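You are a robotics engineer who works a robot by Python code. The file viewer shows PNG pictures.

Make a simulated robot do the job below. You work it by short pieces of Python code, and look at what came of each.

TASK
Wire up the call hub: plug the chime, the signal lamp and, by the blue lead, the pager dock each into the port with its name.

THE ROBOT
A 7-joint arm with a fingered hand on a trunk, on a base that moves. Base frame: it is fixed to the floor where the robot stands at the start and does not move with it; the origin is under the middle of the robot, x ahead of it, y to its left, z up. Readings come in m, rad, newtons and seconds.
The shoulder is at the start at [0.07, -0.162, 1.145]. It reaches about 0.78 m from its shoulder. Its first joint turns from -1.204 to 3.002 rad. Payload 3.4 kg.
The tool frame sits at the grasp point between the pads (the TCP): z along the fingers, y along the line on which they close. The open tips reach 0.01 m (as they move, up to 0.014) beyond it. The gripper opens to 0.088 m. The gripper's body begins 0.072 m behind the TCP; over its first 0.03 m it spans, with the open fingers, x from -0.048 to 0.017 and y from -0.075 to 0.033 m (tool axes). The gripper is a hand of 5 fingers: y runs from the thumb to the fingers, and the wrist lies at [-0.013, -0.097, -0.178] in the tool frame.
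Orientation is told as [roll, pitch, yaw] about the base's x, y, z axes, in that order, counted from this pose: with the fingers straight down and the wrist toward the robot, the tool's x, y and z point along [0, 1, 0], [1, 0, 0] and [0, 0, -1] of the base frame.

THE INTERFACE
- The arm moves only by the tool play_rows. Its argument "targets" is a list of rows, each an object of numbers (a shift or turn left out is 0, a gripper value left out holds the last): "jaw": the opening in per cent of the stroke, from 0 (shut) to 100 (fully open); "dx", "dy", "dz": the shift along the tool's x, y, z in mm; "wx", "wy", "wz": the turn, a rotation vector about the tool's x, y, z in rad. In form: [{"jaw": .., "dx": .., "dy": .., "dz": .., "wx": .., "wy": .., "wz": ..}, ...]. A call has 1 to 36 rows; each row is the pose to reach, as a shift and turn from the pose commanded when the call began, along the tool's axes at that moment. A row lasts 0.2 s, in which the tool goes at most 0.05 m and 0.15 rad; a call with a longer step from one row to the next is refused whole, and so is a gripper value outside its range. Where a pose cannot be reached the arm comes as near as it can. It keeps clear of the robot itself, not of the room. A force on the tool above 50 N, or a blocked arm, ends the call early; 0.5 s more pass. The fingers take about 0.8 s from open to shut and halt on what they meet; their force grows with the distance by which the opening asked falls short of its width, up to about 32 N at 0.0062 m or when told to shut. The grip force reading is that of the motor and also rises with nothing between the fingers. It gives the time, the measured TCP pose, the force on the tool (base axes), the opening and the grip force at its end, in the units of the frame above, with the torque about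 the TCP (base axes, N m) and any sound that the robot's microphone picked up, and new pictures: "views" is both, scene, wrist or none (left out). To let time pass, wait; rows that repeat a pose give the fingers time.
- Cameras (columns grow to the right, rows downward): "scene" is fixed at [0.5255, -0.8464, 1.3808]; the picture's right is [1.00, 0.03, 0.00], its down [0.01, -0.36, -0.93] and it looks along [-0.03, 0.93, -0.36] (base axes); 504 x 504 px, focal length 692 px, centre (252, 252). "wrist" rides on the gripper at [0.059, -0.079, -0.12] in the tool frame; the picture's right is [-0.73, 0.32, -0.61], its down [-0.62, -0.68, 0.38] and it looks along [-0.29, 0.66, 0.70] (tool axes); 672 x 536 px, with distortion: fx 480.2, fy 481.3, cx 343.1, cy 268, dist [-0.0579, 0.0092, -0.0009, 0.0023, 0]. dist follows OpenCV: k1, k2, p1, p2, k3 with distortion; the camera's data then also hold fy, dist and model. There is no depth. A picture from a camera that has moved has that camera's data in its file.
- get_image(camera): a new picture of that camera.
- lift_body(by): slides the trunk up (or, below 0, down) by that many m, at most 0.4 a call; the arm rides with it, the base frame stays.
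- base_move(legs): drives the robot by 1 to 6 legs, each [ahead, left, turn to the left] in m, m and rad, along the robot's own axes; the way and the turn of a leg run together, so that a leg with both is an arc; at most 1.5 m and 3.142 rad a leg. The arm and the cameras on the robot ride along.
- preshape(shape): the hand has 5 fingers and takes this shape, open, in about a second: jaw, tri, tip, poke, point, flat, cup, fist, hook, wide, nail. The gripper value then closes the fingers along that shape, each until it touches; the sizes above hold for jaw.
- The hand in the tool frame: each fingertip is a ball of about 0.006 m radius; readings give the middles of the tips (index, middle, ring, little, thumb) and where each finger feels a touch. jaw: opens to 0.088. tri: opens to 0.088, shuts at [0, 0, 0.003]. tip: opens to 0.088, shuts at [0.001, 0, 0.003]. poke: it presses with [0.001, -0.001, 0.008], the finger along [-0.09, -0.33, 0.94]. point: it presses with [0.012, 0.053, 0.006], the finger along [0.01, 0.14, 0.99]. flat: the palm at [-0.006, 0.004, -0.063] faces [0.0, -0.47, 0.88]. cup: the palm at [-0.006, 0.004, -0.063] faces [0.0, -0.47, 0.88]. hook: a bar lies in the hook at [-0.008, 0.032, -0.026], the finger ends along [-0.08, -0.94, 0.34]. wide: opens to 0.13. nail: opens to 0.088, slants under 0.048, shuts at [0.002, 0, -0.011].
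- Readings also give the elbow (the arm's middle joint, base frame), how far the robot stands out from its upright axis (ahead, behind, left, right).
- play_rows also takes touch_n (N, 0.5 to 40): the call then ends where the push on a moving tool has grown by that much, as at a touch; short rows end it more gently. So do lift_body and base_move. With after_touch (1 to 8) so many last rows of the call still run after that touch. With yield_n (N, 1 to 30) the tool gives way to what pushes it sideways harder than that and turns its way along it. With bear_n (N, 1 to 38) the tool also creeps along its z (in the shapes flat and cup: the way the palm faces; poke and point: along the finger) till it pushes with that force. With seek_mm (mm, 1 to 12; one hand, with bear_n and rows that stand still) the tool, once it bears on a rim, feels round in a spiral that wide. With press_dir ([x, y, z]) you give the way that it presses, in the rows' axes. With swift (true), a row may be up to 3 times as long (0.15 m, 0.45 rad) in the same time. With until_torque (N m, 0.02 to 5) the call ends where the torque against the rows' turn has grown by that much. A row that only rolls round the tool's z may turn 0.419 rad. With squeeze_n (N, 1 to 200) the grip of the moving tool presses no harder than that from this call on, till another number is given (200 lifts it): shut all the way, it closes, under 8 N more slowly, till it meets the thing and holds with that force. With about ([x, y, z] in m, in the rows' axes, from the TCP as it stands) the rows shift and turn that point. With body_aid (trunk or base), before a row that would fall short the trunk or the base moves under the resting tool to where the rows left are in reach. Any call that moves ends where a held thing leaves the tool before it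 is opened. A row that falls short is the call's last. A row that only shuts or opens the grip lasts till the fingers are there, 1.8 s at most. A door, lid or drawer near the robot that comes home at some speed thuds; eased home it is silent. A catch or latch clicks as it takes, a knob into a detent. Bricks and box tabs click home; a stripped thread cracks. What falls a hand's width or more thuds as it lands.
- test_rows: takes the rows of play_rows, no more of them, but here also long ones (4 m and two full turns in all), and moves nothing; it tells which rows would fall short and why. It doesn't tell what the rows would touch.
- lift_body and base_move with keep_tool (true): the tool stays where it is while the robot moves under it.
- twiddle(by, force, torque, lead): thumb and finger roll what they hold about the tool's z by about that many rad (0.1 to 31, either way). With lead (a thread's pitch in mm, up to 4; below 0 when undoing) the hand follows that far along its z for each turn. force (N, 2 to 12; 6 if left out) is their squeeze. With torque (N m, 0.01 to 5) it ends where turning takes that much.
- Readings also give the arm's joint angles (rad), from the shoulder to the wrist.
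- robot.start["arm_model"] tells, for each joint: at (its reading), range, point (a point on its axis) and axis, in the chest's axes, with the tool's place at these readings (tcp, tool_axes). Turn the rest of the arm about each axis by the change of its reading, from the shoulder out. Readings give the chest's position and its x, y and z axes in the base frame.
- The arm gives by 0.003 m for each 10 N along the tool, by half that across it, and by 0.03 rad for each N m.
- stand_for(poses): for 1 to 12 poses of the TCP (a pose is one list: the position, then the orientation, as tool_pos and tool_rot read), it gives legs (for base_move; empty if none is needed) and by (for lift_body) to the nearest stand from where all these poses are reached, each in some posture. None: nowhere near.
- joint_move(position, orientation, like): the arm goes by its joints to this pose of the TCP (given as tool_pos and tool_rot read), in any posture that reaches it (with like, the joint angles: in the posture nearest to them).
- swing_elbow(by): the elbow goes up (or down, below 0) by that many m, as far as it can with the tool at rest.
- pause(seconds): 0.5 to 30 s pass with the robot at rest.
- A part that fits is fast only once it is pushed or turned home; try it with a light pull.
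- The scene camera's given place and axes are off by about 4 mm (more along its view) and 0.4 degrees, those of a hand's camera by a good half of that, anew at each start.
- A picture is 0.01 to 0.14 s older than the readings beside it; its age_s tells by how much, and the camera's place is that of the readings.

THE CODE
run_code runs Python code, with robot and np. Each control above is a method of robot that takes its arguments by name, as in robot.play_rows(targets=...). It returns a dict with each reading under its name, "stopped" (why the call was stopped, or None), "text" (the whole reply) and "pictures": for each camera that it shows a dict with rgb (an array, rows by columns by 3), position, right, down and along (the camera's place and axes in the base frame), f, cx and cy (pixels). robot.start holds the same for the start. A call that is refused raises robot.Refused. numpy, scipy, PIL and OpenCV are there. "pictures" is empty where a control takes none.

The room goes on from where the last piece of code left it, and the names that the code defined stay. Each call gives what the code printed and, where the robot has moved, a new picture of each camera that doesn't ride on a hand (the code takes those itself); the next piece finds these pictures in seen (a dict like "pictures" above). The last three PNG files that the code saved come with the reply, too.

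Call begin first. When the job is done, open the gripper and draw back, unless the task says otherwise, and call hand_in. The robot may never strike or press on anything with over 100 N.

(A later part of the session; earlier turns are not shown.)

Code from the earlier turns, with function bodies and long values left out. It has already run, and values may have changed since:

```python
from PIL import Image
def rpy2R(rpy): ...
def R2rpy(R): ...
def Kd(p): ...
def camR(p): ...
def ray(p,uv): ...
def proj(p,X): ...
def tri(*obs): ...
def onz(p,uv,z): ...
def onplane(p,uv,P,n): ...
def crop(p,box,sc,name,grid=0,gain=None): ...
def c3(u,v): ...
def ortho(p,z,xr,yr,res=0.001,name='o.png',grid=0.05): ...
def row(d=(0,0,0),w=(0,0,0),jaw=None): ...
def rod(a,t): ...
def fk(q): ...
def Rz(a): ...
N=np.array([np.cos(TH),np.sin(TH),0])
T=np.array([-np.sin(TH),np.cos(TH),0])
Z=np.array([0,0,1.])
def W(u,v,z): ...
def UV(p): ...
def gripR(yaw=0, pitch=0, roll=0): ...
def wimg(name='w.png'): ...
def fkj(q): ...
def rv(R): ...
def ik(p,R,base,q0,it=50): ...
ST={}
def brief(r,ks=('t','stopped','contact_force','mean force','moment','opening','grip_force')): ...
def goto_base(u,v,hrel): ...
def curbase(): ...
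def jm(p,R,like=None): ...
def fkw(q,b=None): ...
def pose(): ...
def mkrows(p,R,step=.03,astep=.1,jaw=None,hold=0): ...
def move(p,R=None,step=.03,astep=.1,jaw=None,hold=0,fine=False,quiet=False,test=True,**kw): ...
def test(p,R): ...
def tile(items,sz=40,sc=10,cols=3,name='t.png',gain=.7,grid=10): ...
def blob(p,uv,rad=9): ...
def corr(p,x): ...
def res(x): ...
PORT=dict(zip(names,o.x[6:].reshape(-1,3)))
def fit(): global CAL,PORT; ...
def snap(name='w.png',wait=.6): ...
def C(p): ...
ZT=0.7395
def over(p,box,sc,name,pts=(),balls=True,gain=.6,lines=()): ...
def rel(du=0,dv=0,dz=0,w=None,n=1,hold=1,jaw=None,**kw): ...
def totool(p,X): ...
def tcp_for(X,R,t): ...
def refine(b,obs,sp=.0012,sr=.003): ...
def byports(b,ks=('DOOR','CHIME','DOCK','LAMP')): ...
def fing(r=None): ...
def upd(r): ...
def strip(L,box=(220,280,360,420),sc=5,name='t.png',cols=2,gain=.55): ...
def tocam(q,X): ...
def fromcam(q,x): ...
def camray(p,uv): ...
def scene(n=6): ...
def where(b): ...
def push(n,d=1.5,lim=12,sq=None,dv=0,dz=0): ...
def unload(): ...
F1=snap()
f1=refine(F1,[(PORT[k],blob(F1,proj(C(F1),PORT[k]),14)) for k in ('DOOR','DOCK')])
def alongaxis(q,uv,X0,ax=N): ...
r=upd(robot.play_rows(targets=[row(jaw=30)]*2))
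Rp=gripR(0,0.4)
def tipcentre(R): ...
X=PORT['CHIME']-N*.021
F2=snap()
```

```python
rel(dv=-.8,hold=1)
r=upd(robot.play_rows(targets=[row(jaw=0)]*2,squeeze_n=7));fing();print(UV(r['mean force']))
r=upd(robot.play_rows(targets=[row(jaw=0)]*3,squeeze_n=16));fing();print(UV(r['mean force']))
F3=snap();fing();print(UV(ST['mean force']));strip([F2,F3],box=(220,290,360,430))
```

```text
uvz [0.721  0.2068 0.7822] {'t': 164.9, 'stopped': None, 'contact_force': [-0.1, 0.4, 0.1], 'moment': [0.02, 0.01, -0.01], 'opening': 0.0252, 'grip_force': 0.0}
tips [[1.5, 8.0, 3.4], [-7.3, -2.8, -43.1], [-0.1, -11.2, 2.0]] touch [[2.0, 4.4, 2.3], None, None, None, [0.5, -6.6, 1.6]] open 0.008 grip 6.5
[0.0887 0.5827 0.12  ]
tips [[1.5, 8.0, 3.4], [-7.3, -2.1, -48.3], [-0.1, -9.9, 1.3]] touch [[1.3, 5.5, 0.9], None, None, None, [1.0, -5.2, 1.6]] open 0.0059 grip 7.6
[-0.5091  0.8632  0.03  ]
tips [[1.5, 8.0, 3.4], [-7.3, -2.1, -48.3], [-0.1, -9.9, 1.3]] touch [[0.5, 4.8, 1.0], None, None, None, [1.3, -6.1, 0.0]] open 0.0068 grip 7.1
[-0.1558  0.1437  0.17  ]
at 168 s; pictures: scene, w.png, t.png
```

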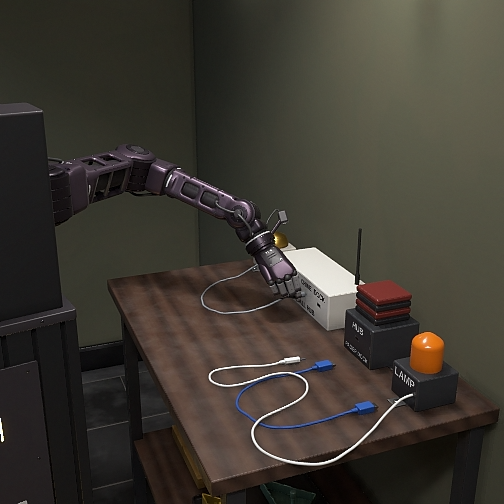

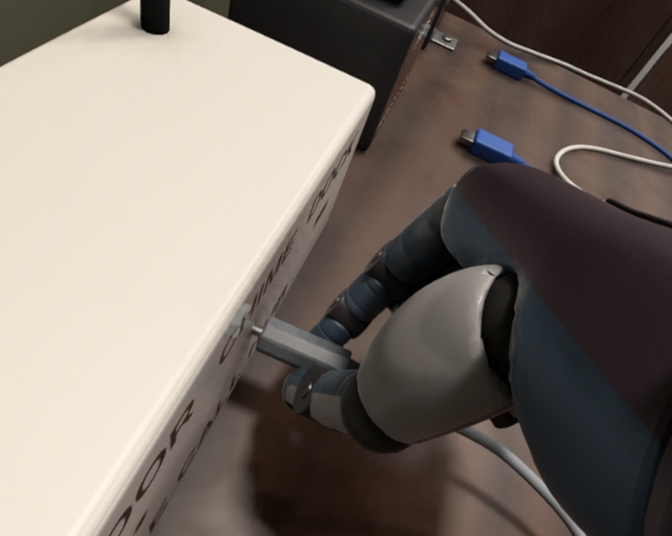

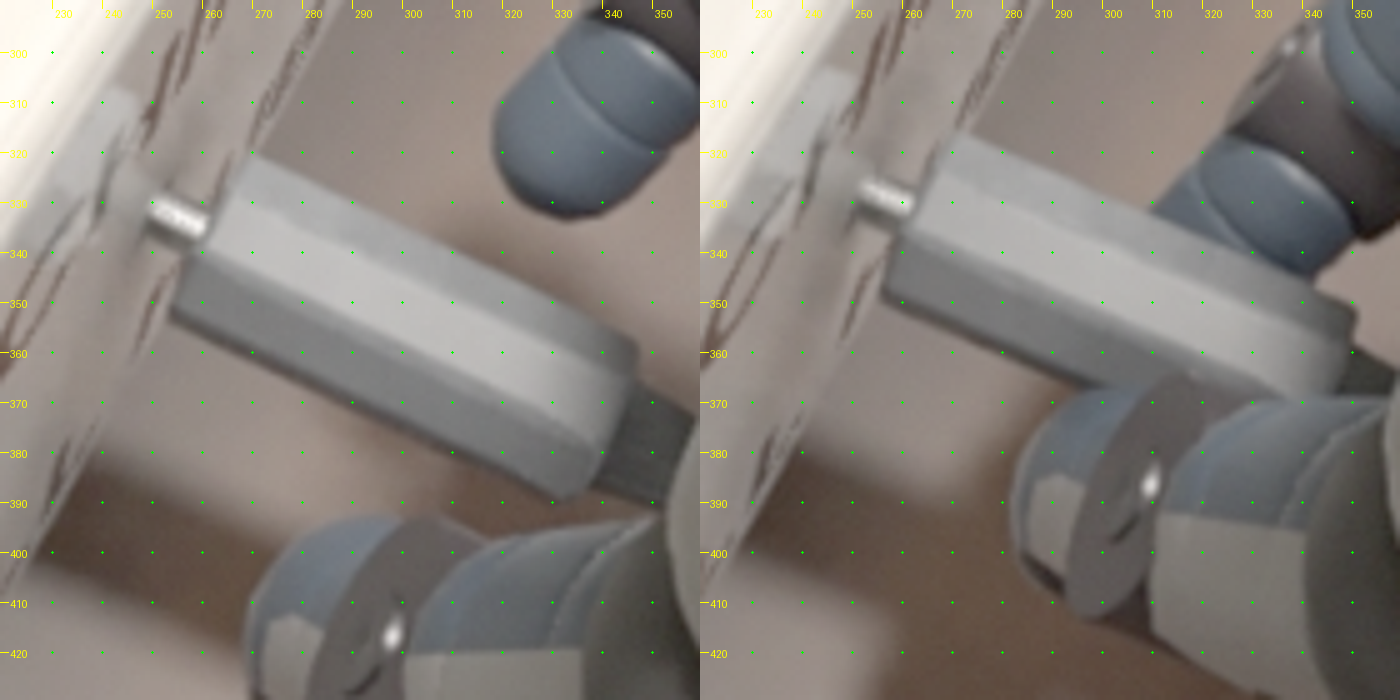

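```python
def push2(n,d=1.5,lim=12,sq=None,dv=0,dz=0):
    out=[]
    for i in range(n):
        D=pose()[1].T@W(d,dv,dz);kw={} if sq is None else dict(squeeze_n=sq)
        r=upd(robot.play_rows(targets=[row(D/2),row(D),row(D),row(D),row(D)],**kw))
        extra=[l for l in r['text'].split('\n') if 'sound' in l or 'click' in l or 'heard' in l]
        b=wimg(None);b['tp'],b['tR']=pose();b['tips']=np.array(r['fingertips']);out.append(b)
        print(UV(b['tp']),'F',UV(r['mean force']).round(1),'grip',r['grip_force'],extra,r['stopped'] or '')
        if UV(r['mean force'])[0]<-lim or r['stopped']: break
    return out
L=push2(6,d=1.6,lim=14);strip(L,box=(230,290,370,410),sc=3,cols=3)
```

```text
[0.7221 0.2062 0.7808] F [-3.3  1.8  0.1] grip 15.9 [] 
[0.7229 0.2067 0.7794] F [-6.9  1.3  0.3] grip 16.1 [] 
[0.723  0.2068 0.7795] F [-8.5  1.2 -0.2] grip 15.4 [] 
[0.7243 0.2059 0.7804] F [-10.8   1.7  -0.2] grip 15.9 [] 
[0.7246 0.2059 0.7812] F [-12.8   1.4  -1.3] grip 15.9 [] 
[0.7262 0.207  0.7796] F [-12.8   2.8  -0.3] grip 15.6 []
at 175 s; pictures: scene, t.png
```

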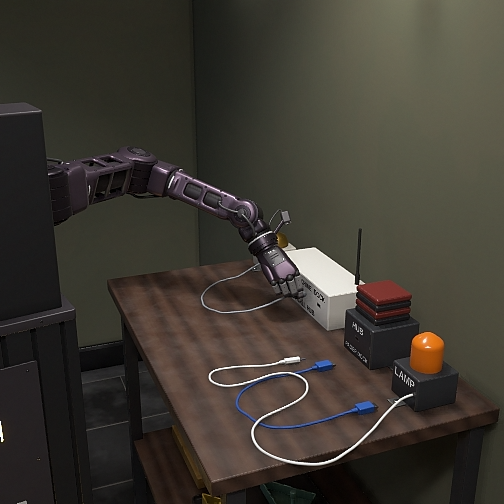

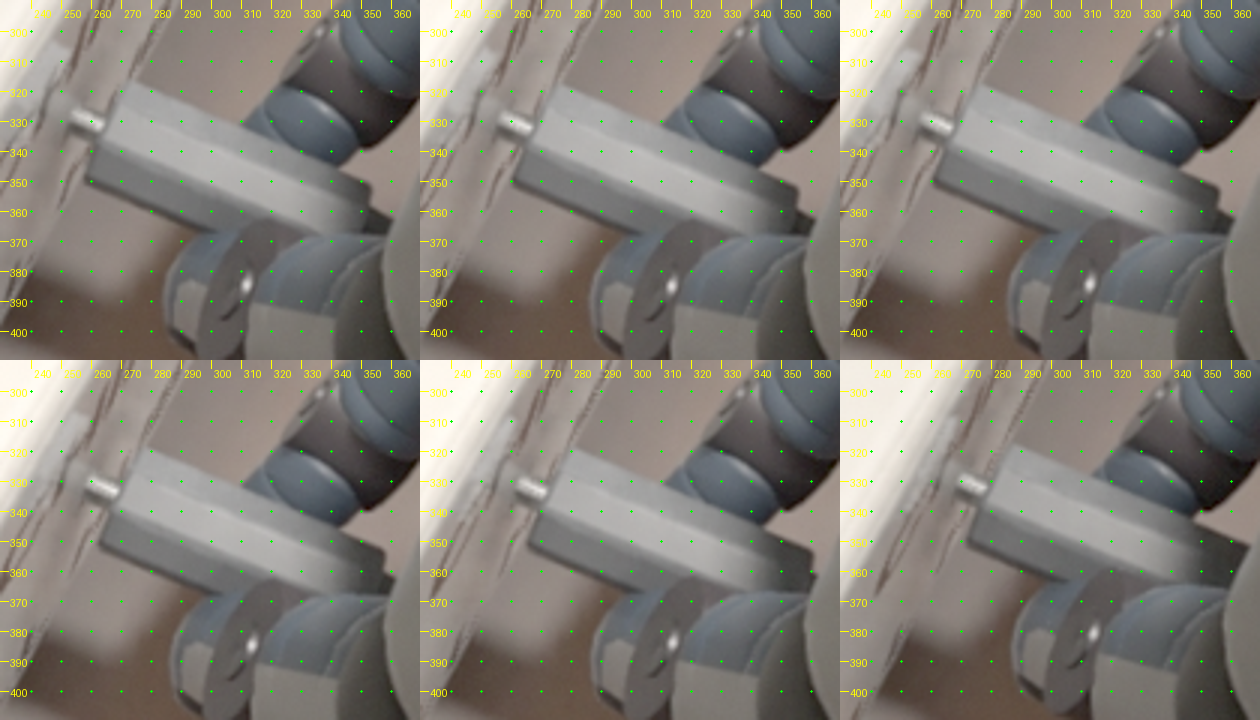

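```python
def push3(n,d=1.0,lim=20,sq=None,k=.35):
    out=[]
    for i in range(n):
        F=UV(ST['mean force']);dv,dz=np.clip(F[1:]*k,-1,1)
        dd=d if np.hypot(F[1],F[2])<1.6 else 0
        D=pose()[1].T@W(dd,dv,dz);kw={} if sq is None else dict(squeeze_n=sq)
        r=upd(robot.play_rows(targets=[row(D)]*6,**kw))
        extra=[l for l in r['text'].split('\n') if 'sound' in l or 'click' in l or 'heard' in l]
        b=wimg(None);b['tp'],b['tR']=pose();b['tips']=np.array(r['fingertips']);out.append(b)
        print(UV(b['tp']),'F',UV(r['mean force']).round(1),'grip',r['grip_force'],extra,r['stopped'] or '')
        if UV(r['mean force'])[0]<-lim or r['stopped']: break
    return out
L=push3(6,d=1.2,lim=19,sq=26);fing();strip(L,box=(240,290,380,410),sc=3,cols=3)
```

```text
[0.7257 0.2067 0.7794] F [-12.4   3.   -3.2] grip 26.2 [] 
[0.7275 0.2073 0.7777] F [-12.3   0.7  -2.8] grip 26.2 [] 
[0.7274 0.2089 0.7771] F [-10.6  -0.2  -2.7] grip 25.9 [] 
[0.7286 0.2094 0.7758] F [-10.5   0.   -3.2] grip 25.5 [] 
[0.7283 0.2093 0.775 ] F [-9.4 -0.1 -2.9] grip 26.0 [] 
[0.7273 0.2089 0.7739] F [-8.7  0.2 -2. ] grip 26.2 [] 
tips [[1.5, 3.1, 1.0], [-7.3, -2.1, -48.3], [2.2, -3.9, 0.4]] touch [[2.4, 5.1, -4.4], None, None, None, [2.3, -3.3, -4.9]] open 0.0051 grip 26.2
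at 183 s; pictures: scene, t.png
```

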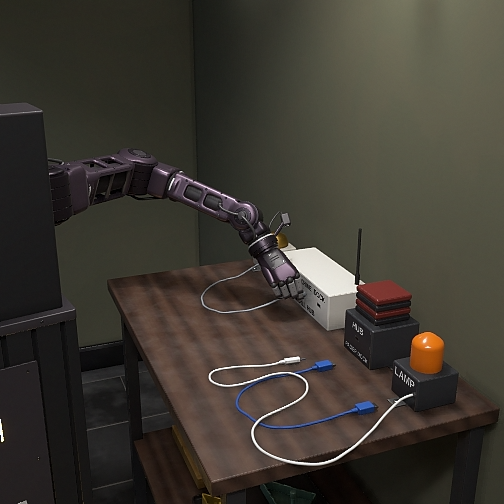

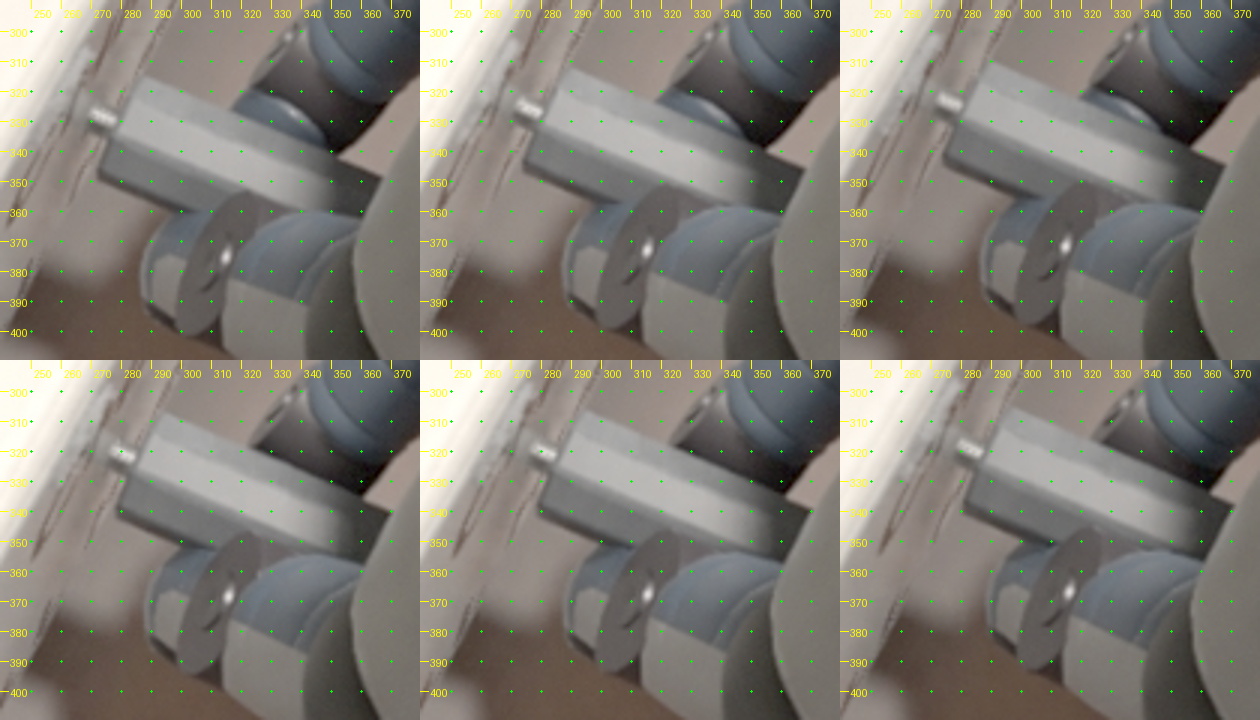

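```python
unload()
r=upd(robot.play_rows(targets=[row(jaw=32)]*2));brief(r)
rel(du=-6,dz=16,n=3,hold=0)
move(W(.70,.225,.812),gripR(0,.2),hold=2,step=.012)
r=upd(robot.preshape(shape='tri'));r=upd(robot.play_rows(targets=[row(jaw=32)]*2))
F1=snap();over(F1,(160,250,330,390),7,'t.png',[PORT['CHIME']],balls=False)
```

```text
[-2.   0.  -0.3] [-5.2  0.7 -1.9] [0.7268 0.2088 0.7738]
[-1.6  0.1 -0.3] [-2.9 -0.5 -1.8] [0.727  0.2094 0.774 ]
[-0.9 -0.1 -0.3] [-2.   0.1 -2.9] [0.7269 0.2092 0.7742]
[-0.6  0.  -0.4] [-2.2  0.4 -2. ] [0.727  0.209  0.7741]
[-0.7  0.1 -0.3] [ 0.2 -0.  -0.9] [0.726  0.209  0.7748]
uvz [0.7255 0.2076 0.7766] {'t': 189.2, 'stopped': None, 'contact_force': [0.2, 0.2, 0.2], 'mean force': [0.67, -0.42, -1.18], 'moment': [-0.01, -0.03, 0.02], 'opening': 0.0256, 'grip_force': 0.1}
uvz [0.7186 0.2067 0.7926] {'t': 190.2, 'stopped': None, 'contact_force': [-0.2, 0.5, 0.9], 'moment': [0.01, 0.01, -0.01], 'opening': 0.0256, 'grip_force': 0.1}
at [0.6998 0.227  0.8103] err mm [-0.2  2.  -1.7] ang [-0.002 -0.004 -0.003] q [1.58, 0.789, 1.775, 1.662, -2.056, -0.843, 1.176] F [-0.31, 0.52, 0.43] stop None
at 195 s; pictures: scene, w.png, t.png
```

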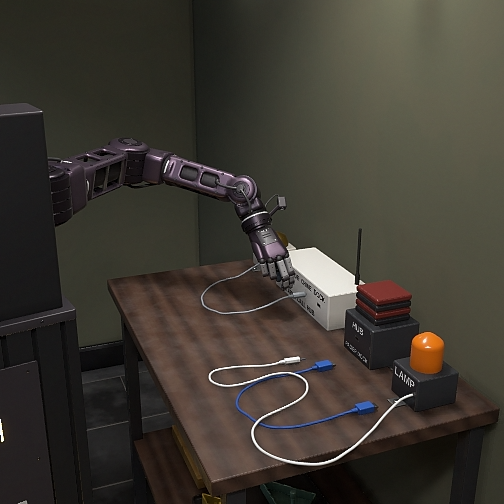

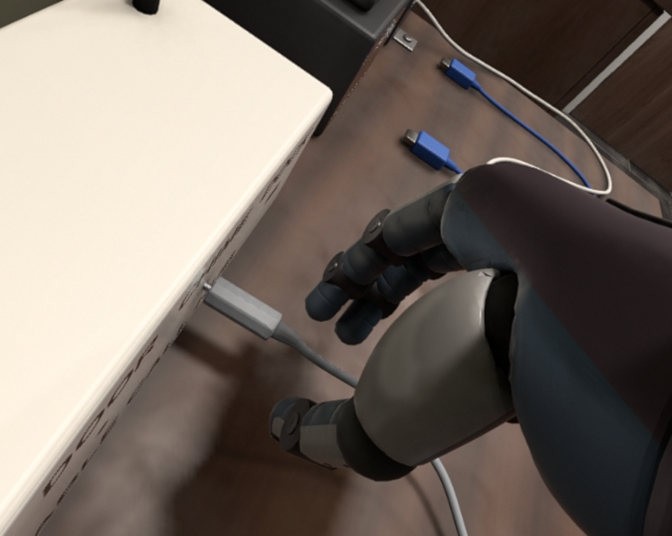

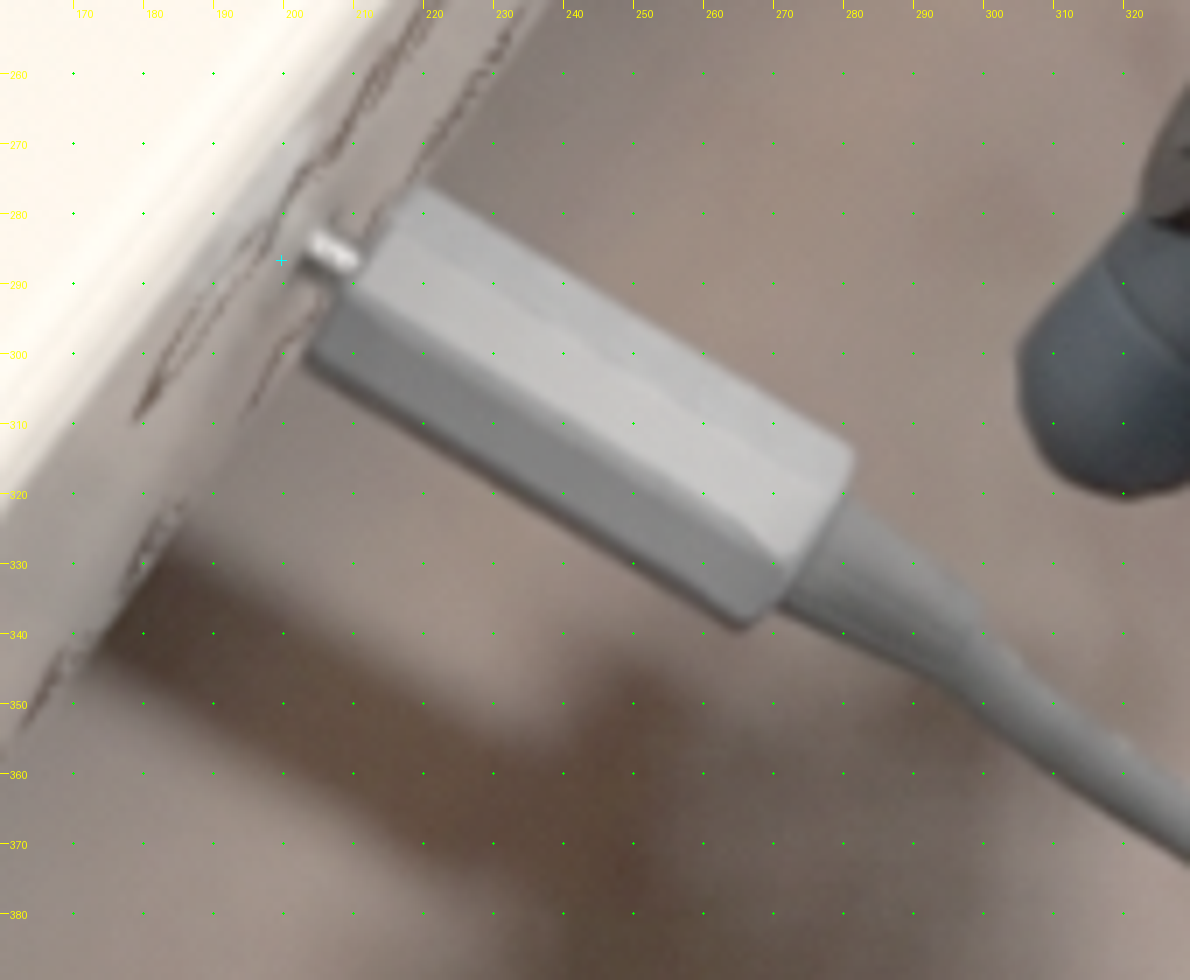

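```python
Rp=gripR(0,0.05);g=W(.7478-.0235,.2067,.7845)
move(g+Z*.012-N*.003,Rp,hold=1,step=.01)
move(g,Rp,hold=2,step=.005)
F2=snap(None)
r=upd(robot.play_rows(targets=[row(jaw=0)]*3,squeeze_n=7));fing();print(UV(r['mean force']),UV(r['tool_pos']))
F3=snap(None);fing();print(UV(ST['mean force']));strip([F2,F3],box=(240,290,400,440),sc=4)
```

```text
at [0.7219 0.2068 0.7972] err mm [0.6 0.1 0.7] ang [0.001 0.006 0.004] q [1.531, 0.962, 1.808, 1.408, -2.161, -1.004, 1.189] F [-0.2, -0.3, 0.7] stop None
at [0.7235 0.204  0.7846] err mm [-0.8 -2.7  0.1] ang [ 0.002 -0.006 -0.002] q [1.548, 0.977, 1.841, 1.391, -2.204, -0.967, 1.237] F [0.09, 0.0, 0.14] stop None
tips [[7.9, 7.3, 4.0], [-6.8, 8.3, 2.6], [0.2, -12.7, 2.8]] touch [[7.4, 4.2, 2.8], [-7.5, 4.3, 1.9], None, None, [0.5, -8.2, 1.7]] open 0.0064 grip 7.5
[-0.3489 -0.2522  0.13  ] [0.7235 0.2039 0.7844]
tips [[7.9, 7.3, 4.0], [-6.8, 8.3, 2.6], [0.2, -12.7, 2.8]] touch [[8.0, 4.3, 2.8], [-7.2, 4.6, 1.4], None, None, [0.2, -9.0, 2.2]] open 0.0064 grip 7.5
[-0.1573  0.0898 -0.35  ]
at 200 s; pictures: scene, t.png
```

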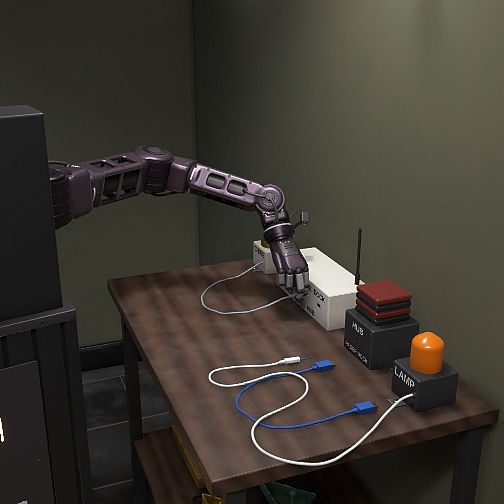

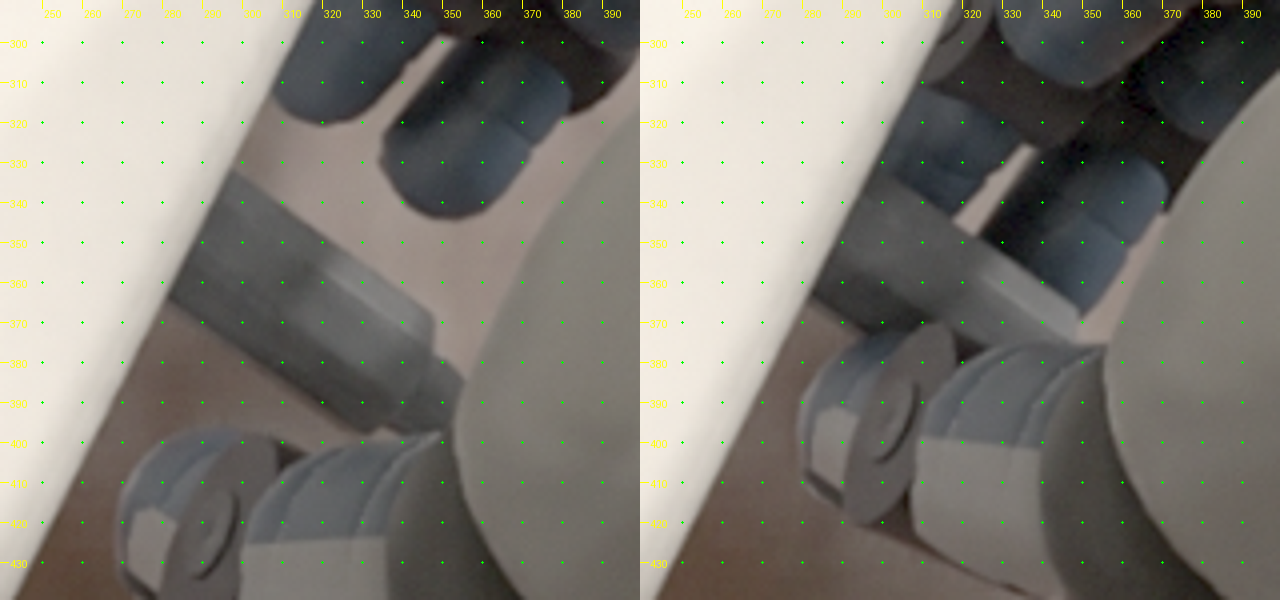

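```python
r=upd(robot.play_rows(targets=[row(jaw=0)]*4,squeeze_n=27));fing();print(UV(r['mean force']),UV(r['tool_pos']))
def push4(n,d=2.0,lim=22,sq=None,k=.2):
    out=[]
    for i in range(n):
        F=UV(ST['mean force']);dv,dz=np.clip(F[1:]*k,-.6,.6)
        D=pose()[1].T@W(d,dv,dz);kw={} if sq is None else dict(squeeze_n=sq)
        r=upd(robot.play_rows(targets=[row(D)]*4,**kw))
        extra=[l for l in r['text'].split('\n') if 'sound' in l or 'click' in l or 'heard' in l]
        b=wimg(None);b['tp'],b['tR']=pose();b['tips']=np.array(r['fingertips']);out.append(b)
        print(UV(b['tp']),'F',UV(r['mean force']).round(1),'grip',r['grip_force'],extra,r['stopped'] or '')
        if UV(r['mean force'])[0]<-lim or r['stopped']: break
    return out
L=push4(9,lim=21);fing();strip(L,box=(270,300,390,410),sc=3,cols=3);print(ST['text'])
```

```text
tips [[8.2, 5.7, 4.6], [-7.8, 7.2, 3.7], [-0.1, -11.3, 2.4]] touch [[8.7, 4.5, 3.0], [-7.6, 4.2, 2.9], None, None, [0.3, -8.3, 2.3]] open 0.0027 grip 27.8
[-0.8706 -0.3751 -0.28  ] [0.7235 0.2037 0.7844]
[0.724  0.2037 0.7843] F [-4.6 -1.4  0.1] grip 27.0 [] 
[0.7254 0.2051 0.7839] F [-8.8 -1.  -0.1] grip 27.5 [] 
[0.7274 0.2033 0.7835] F [-10.   -1.4  -0. ] grip 27.0 ['heard: snap'] 
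[0.7288 0.2053 0.7825] F [-11.8  -0.8  -0. ] grip 27.1 [] 
[0.7293 0.205  0.7848] F [-17.   -0.3   0.1] grip 27.4 [] 
[0.7302 0.2042 0.7826] F [-19.3  -0.8  -0. ] grip 26.6 [] 
[0.7308 0.2042 0.7825] F [-21.5  -1.    0.3] grip 27.1 [] 
tips [[7.6, 6.1, 4.0], [-7.8, 7.2, 3.7], [-5.8, -11.3, 1.8]] touch [[8.5, 3.6, 3.8], [-7.5, 3.8, 2.4], None, None, [-4.0, -7.8, 0.5]] open 0.0018 grip 27.1
t: 207.6
tool_pos: [0.5896, 0.4776, 0.7825]
tool_rot: [0.051, 0.001, -1.179]
contact_force: [-19.6, -10.4, -0.1]
mean force: [-19.33, -9.47, 0.26]
moment: [0.01, -0.03, -0.21]
opening: 0.0018
grip_force: 27.1
shape: tri
fingertips: [[0.0076, 0.0061, 0.004], [-0.0078, 0.0072, 0.0037], [-0.0214, -0.0038, -0.0552], [-0.0305, -0.0041, -0.0592], [-0.0058, -0.0113, 0.0018]]
touch: [[0.0085, 0.0036, 0.0038], [-0.0075, 0.0038, 0.0024], -, -, [-0.004, -0.0078, 0.0005]]
joint angles: [1.513, 1.018, 1.861, 1.302, -2.222, -1.014, 1.281]
elbow: [0.2761, 0.5714, 1.018]
joints allow a turn about the tool's z of: [0.524, -0.698]
trunk travel left (down, up): [-0.524, 0.416]
robot x, y, heading: [0.0285, 0.1561, 2.159]
stands out: [0.28, 0.261, 0.261, 0.736]
chest position: [0.0297, 0.1546, 1.0378]
chest axes: [[-0.5552, 0.8317, -0.0002], [-0.8317, -0.5552, -0.0008], [-0.0008, -0.0002, 1.0]]
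at 208 s; pictures: scene, t.png
```

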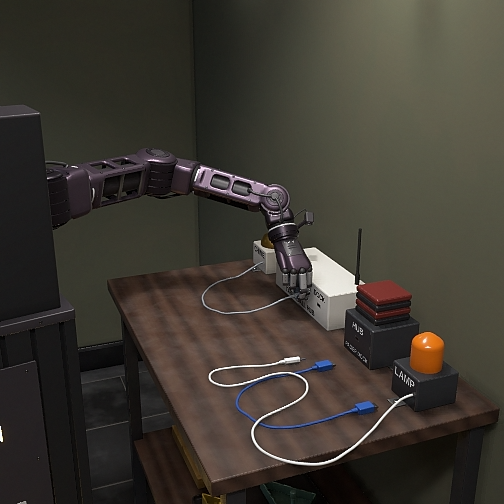

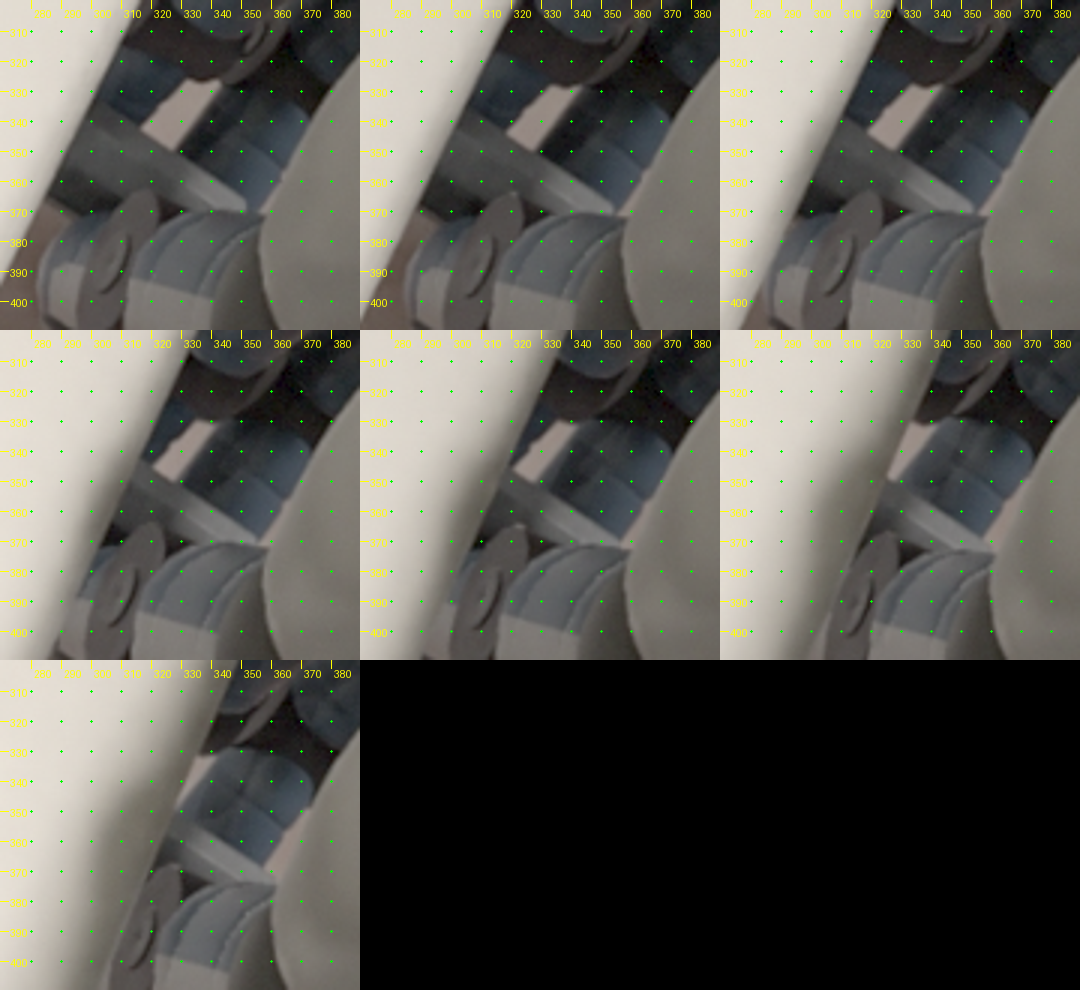

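```python
def unload(thr=3):
    for i in range(10):
        F=UV(ST['mean force'])
        if F[0]>-thr: break
        d=np.clip(F*[.3,.15,.15],-2.5,2.5)
        D=pose()[1].T@W(*d);r=upd(robot.play_rows(targets=[row(D)]*4));print(d.round(1),UV(r['mean force']).round(1),UV(r['tool_pos']))
unload()
r=upd(robot.play_rows(targets=[row(jaw=32)]*2));brief(r)
rel(du=-6,dz=16,n=3,hold=0)
move(W(.695,.225,.812),gripR(0,.2),hold=2,step=.012)
F1=snap();over(F1,(150,240,320,380),7,'t.png',[PORT['CHIME']],balls=False)
```

```text
[-2.5 -0.2  0. ] [-17.9  -1.    0.2] [0.7306 0.2041 0.7826]
[-2.5 -0.1  0. ] [-11.5   0.9  -0.2] [0.7299 0.2039 0.7823]
[-2.5  0.1 -0. ] [-5.8  0.5  0.1] [0.7302 0.2048 0.7823]
[-1.7  0.1  0. ] [-2.1 -0.3  0. ] [0.7299 0.2051 0.7821]
uvz [0.7304 0.2051 0.7832] {'t': 212.7, 'stopped': None, 'contact_force': [0.5, 1.2, -0.1], 'mean force': [-0.71, -0.54, -0.32], 'moment': [-0.01, 0.01, 0.01], 'opening': 0.0286, 'grip_force': 0.0}
uvz [0.7246 0.2043 0.8016] {'t': 213.7, 'stopped': None, 'contact_force': [0.6, 1.0, 0.0], 'moment': [0.0, 0.0, 0.02], 'opening': 0.0286, 'grip_force': 0.0}
at [0.693  0.2255 0.8118] err mm [-2.   0.5 -0.2] ang [ 0.     0.002 -0.003] q [1.613, 0.782, 1.765, 1.688, -2.068, -0.831, 1.166] F [0.09, -0.45, 0.38] stop None
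at 216 s; pictures: scene, w.png, t.png
```

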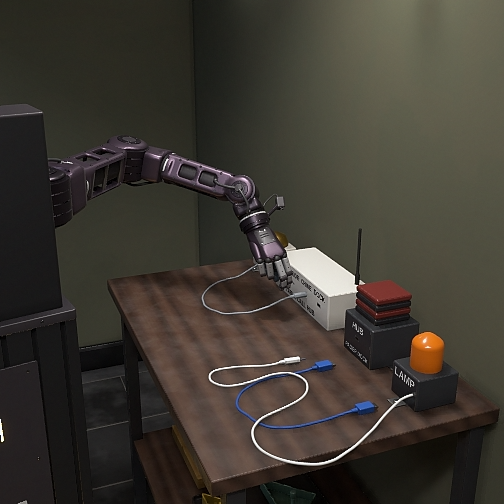

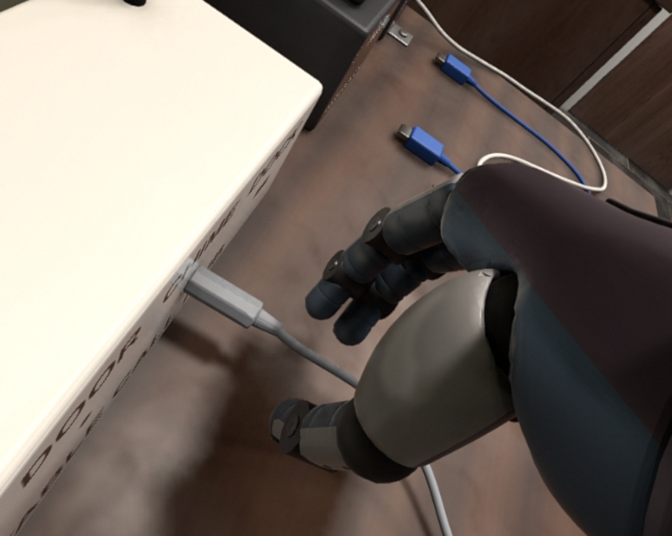

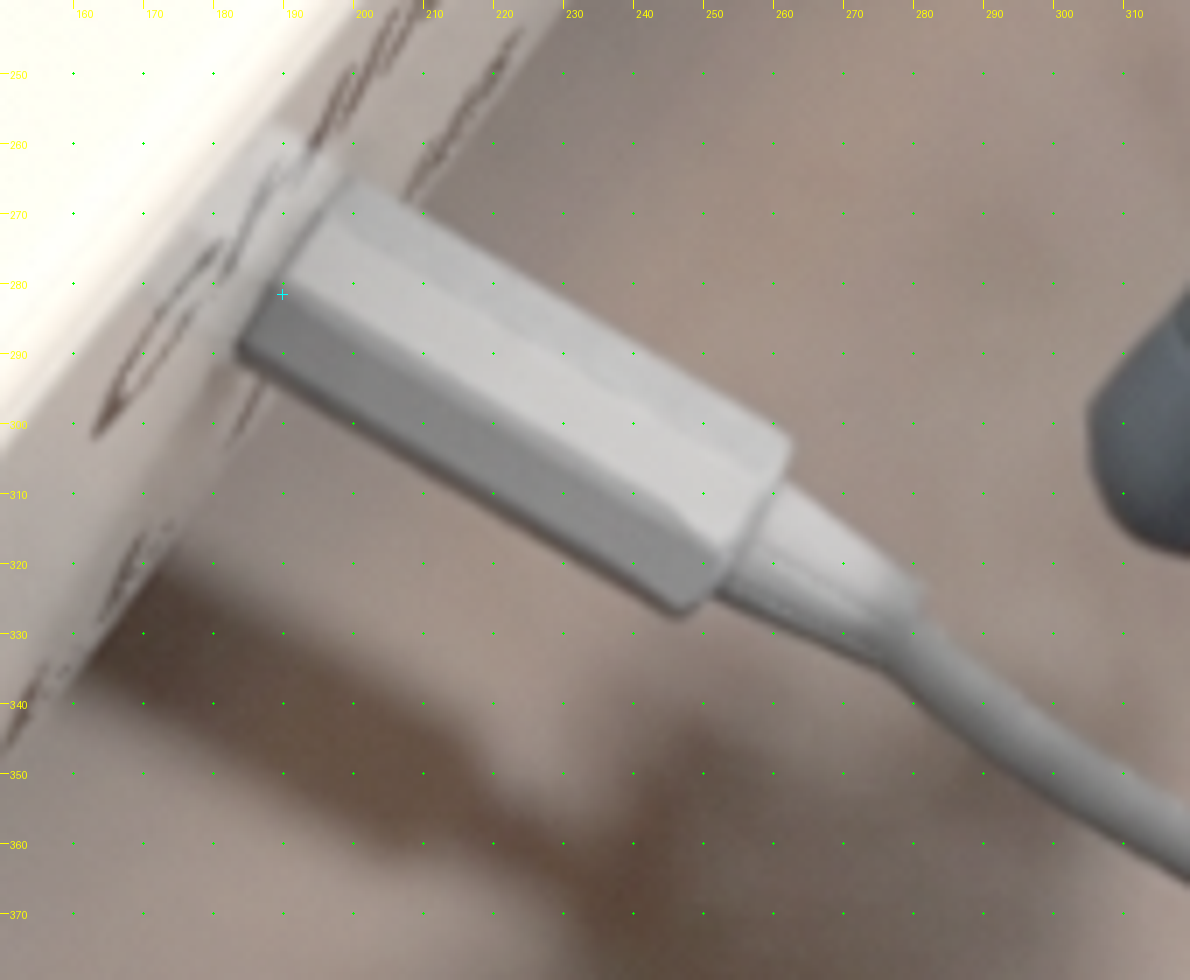

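```python
move(W(.64,.15,.84),gripR(-.1,.1),jaw=50,quiet=True)
move(W(.62,.085,.80),gripR(-.2,.05),hold=2);E1=snap(None)
move(W(.61,.035,.80),gripR(-.2,.05,.1),hold=2);E2=snap(None)
move(W(.615,.05,.775),gripR(-.2,.05),hold=2);E3=snap(None)
Image.fromarray(np.vstack([np.hstack([E1['rgb'],E2['rgb']]),np.hstack([E3['rgb'],0*E3['rgb']])])).save('t.png')
print(proj(C(E1),W(.6287,.0211,.745)),proj(C(E2),W(.6287,.0211,.745)),proj(C(E3),W(.6287,.0211,.745)))
```

```text
at [0.6185 0.0829 0.7966] err mm [-1.5 -2.1 -3.4] ang [-0.002  0.001 -0.002] q [1.759, 1.066, 1.696, 1.868, -2.04, -0.744, 0.874] F [0.09, -0.08, -0.28] stop None
at [0.6092 0.0359 0.8005] err mm [-0.8  0.9  0.5] ang [-0.004 -0.001  0.   ] q [1.869, 1.222, 1.543, 1.876, -1.843, -0.791, 0.576] F [0.62, -0.15, 0.01] stop None
at [0.6161 0.0467 0.7734] err mm [ 1.1 -3.3 -1.6] ang [ 0.014 -0.001  0.005] q [1.819, 1.183, 1.712, 1.845, -1.977, -0.635, 0.778] F [0.11, -0.1, -0.24] stop None
[281.2916 264.7591] [228.9377 337.3796] [278.4748 303.5683]
at 222 s; pictures: scene, t.png
```

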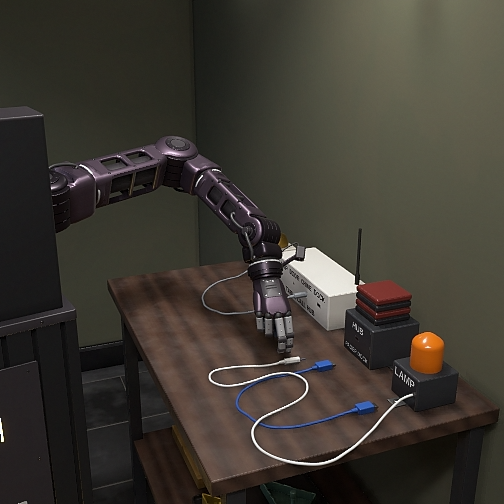

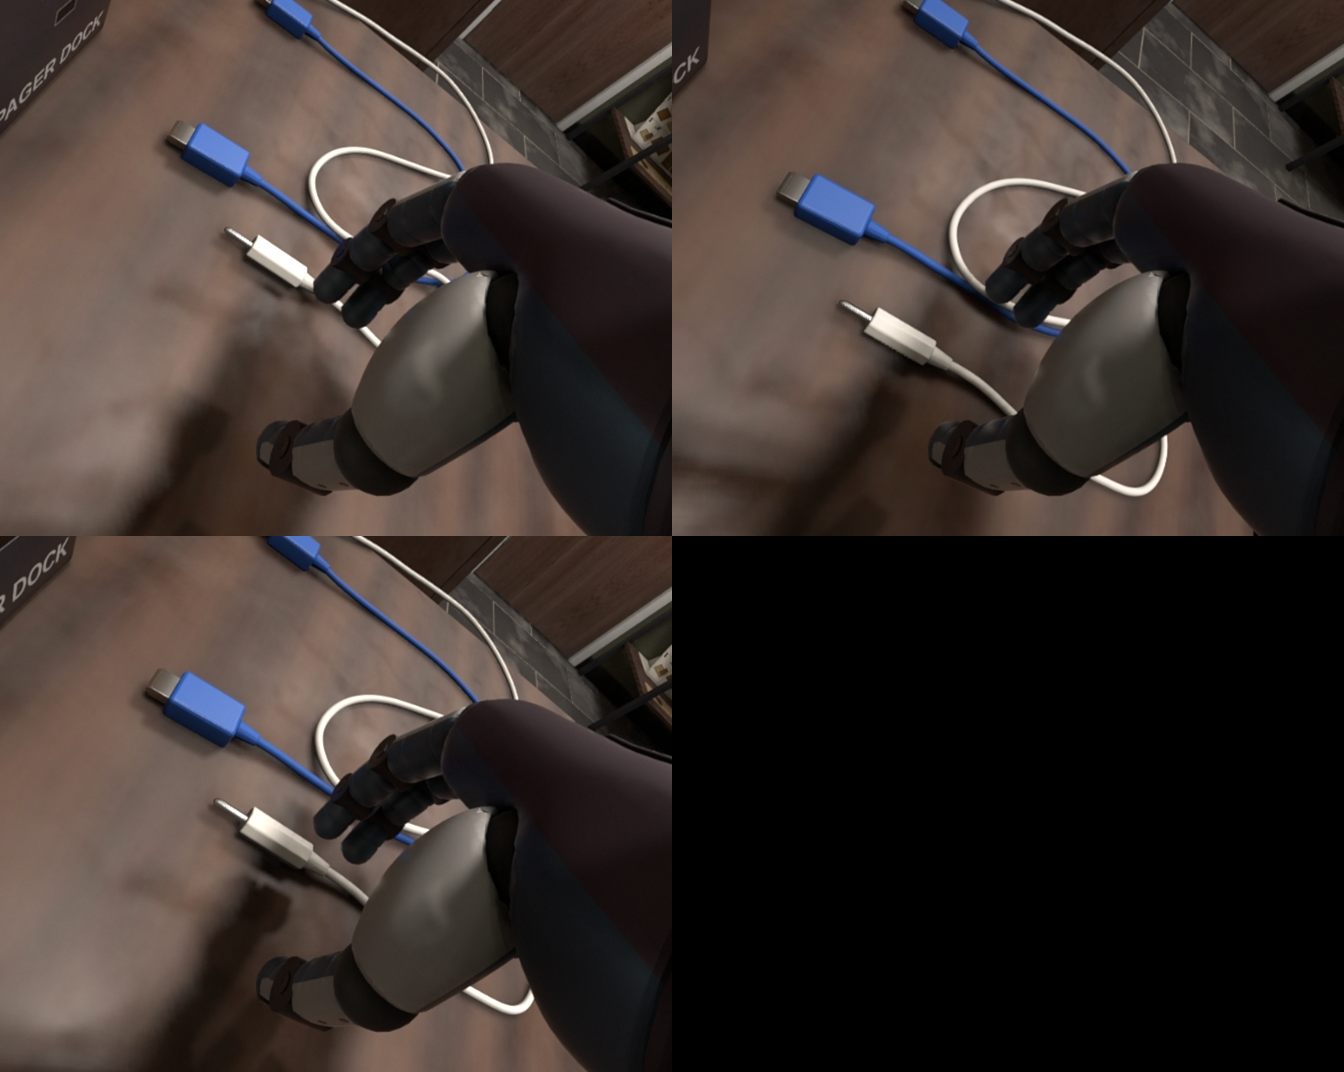

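```python
def quad(items,w=140,h=100,sc=5,name='t.png',gain=.9):
    ims=[np.array(crop(b,(x,y,x+w,y+h),sc,None,10,gain)) for b,x,y in items]
    if len(ims)%2: ims.append(0*ims[0])
    Image.fromarray(np.vstack([np.hstack(ims[i:i+2]) for i in range(0,len(ims),2)])).save(name)
quad([(E1,210,215),(E2,155,290),(E3,203,252)])
```

```text
at 222 s; pictures: t.png
```

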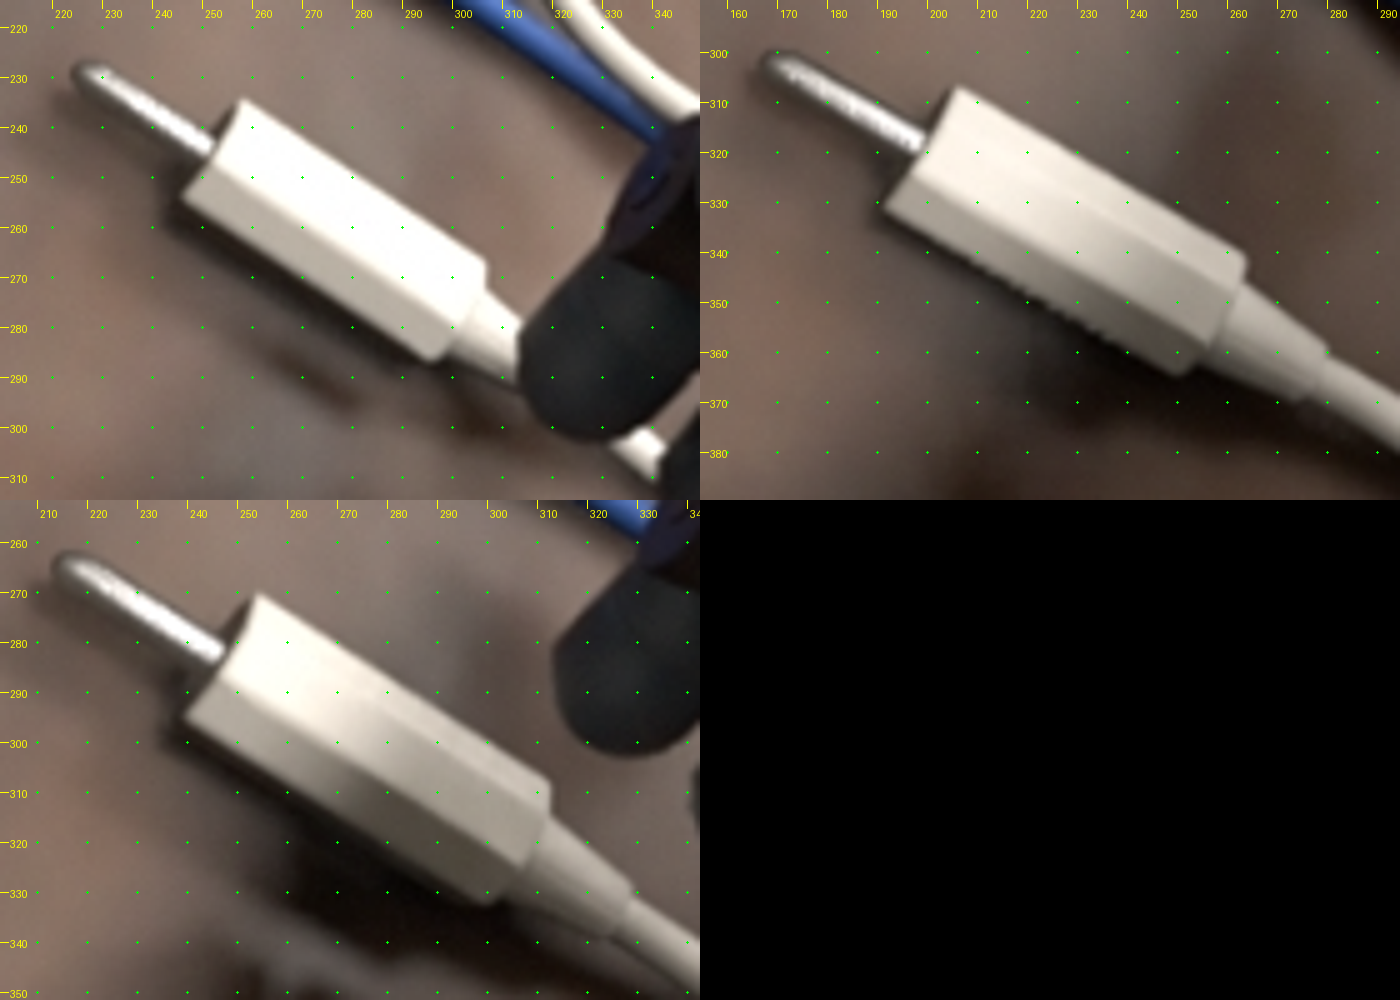

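```python
P={}
for k,(a,b,c) in dict(tip=((224,228),(166.7,301.5),(213.3,263.8)),front=((252,244),(198.6,319),(246.3,283)),rear=((301.3,277.3),(257,353),(306.5,320.5))).items():
    X,e=tri((C(E1),a),(C(E2),b),(C(E3),c));print(k,UV(X),e,[UV(onz(C(E),uv,.7449)) for E,uv in ((E1,a),(E2,b),(E3,c))])
    P[k]=np.mean([onz(C(E),uv,.7449) for E,uv in ((E1,a),(E2,b),(E3,c))],0)
ax=P['tip']-P['rear'];ax/=np.linalg.norm(ax);yaw=np.arctan2(ax@T,ax@N);print(yaw)
Rg=gripR(yaw,0.0);g=P['front']-ax*.020;g[2]=ZT+.0095
move(g+Z*.025,Rg,jaw=30,hold=2,step=.012)
move(g+Z*.009,Rg,step=.006,hold=2)
B1=snap();fing()
over(B1,(220,260,420,460),5,'t.png',list(P.values()),gain=.8)
```

```text
tip [0.6574 0.0173 0.7431] [array([2.9, 2.3]), array([-2.5, -1.6]), array([-1. , -0.9])] [array([0.6593, 0.0184, 0.7449]), array([0.6564, 0.0182, 0.7449]), array([0.6572, 0.0186, 0.7449])]
front [0.6437 0.0194 0.7454] [array([2.4, 2.1]), array([-2.3, -1.2]), array([-0.6, -1.2])] [array([0.6449, 0.0187, 0.7449]), array([0.6426, 0.0193, 0.7449]), array([0.6432, 0.0194, 0.7449])]
rear [0.6165 0.0226 0.7459] [array([2.3, 1.3]), array([-1.6, -0.7]), array([-1.1, -0.8])] [array([0.6174, 0.0219, 0.7449]), array([0.6155, 0.0223, 0.7449]), array([0.6155, 0.0221, 0.7449])]
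-0.08869707171295073
at [0.6238 0.0229 0.7754] err mm [0.1 2.  1.4] ang [-0.004  0.001 -0.008] q [1.827, 1.26, 1.684, 1.78, -1.969, -0.625, 0.637] F [0.39, 0.13, 0.07] stop None
at [0.6237 0.0217 0.7581] err mm [0.  0.8 0.1] ang [-0.005  0.     0.002] q [1.833, 1.286, 1.737, 1.761, -1.979, -0.569, 0.653] F [0.14, 0.04, -0.49] stop None
tips [[7.6, 19.5, 3.5], [-6.6, 18.8, 3.7], [0.0, -18.3, 1.8]] touch [] open 0.0266 grip 0.1
at 225 s; pictures: scene, w.png, t.png
```

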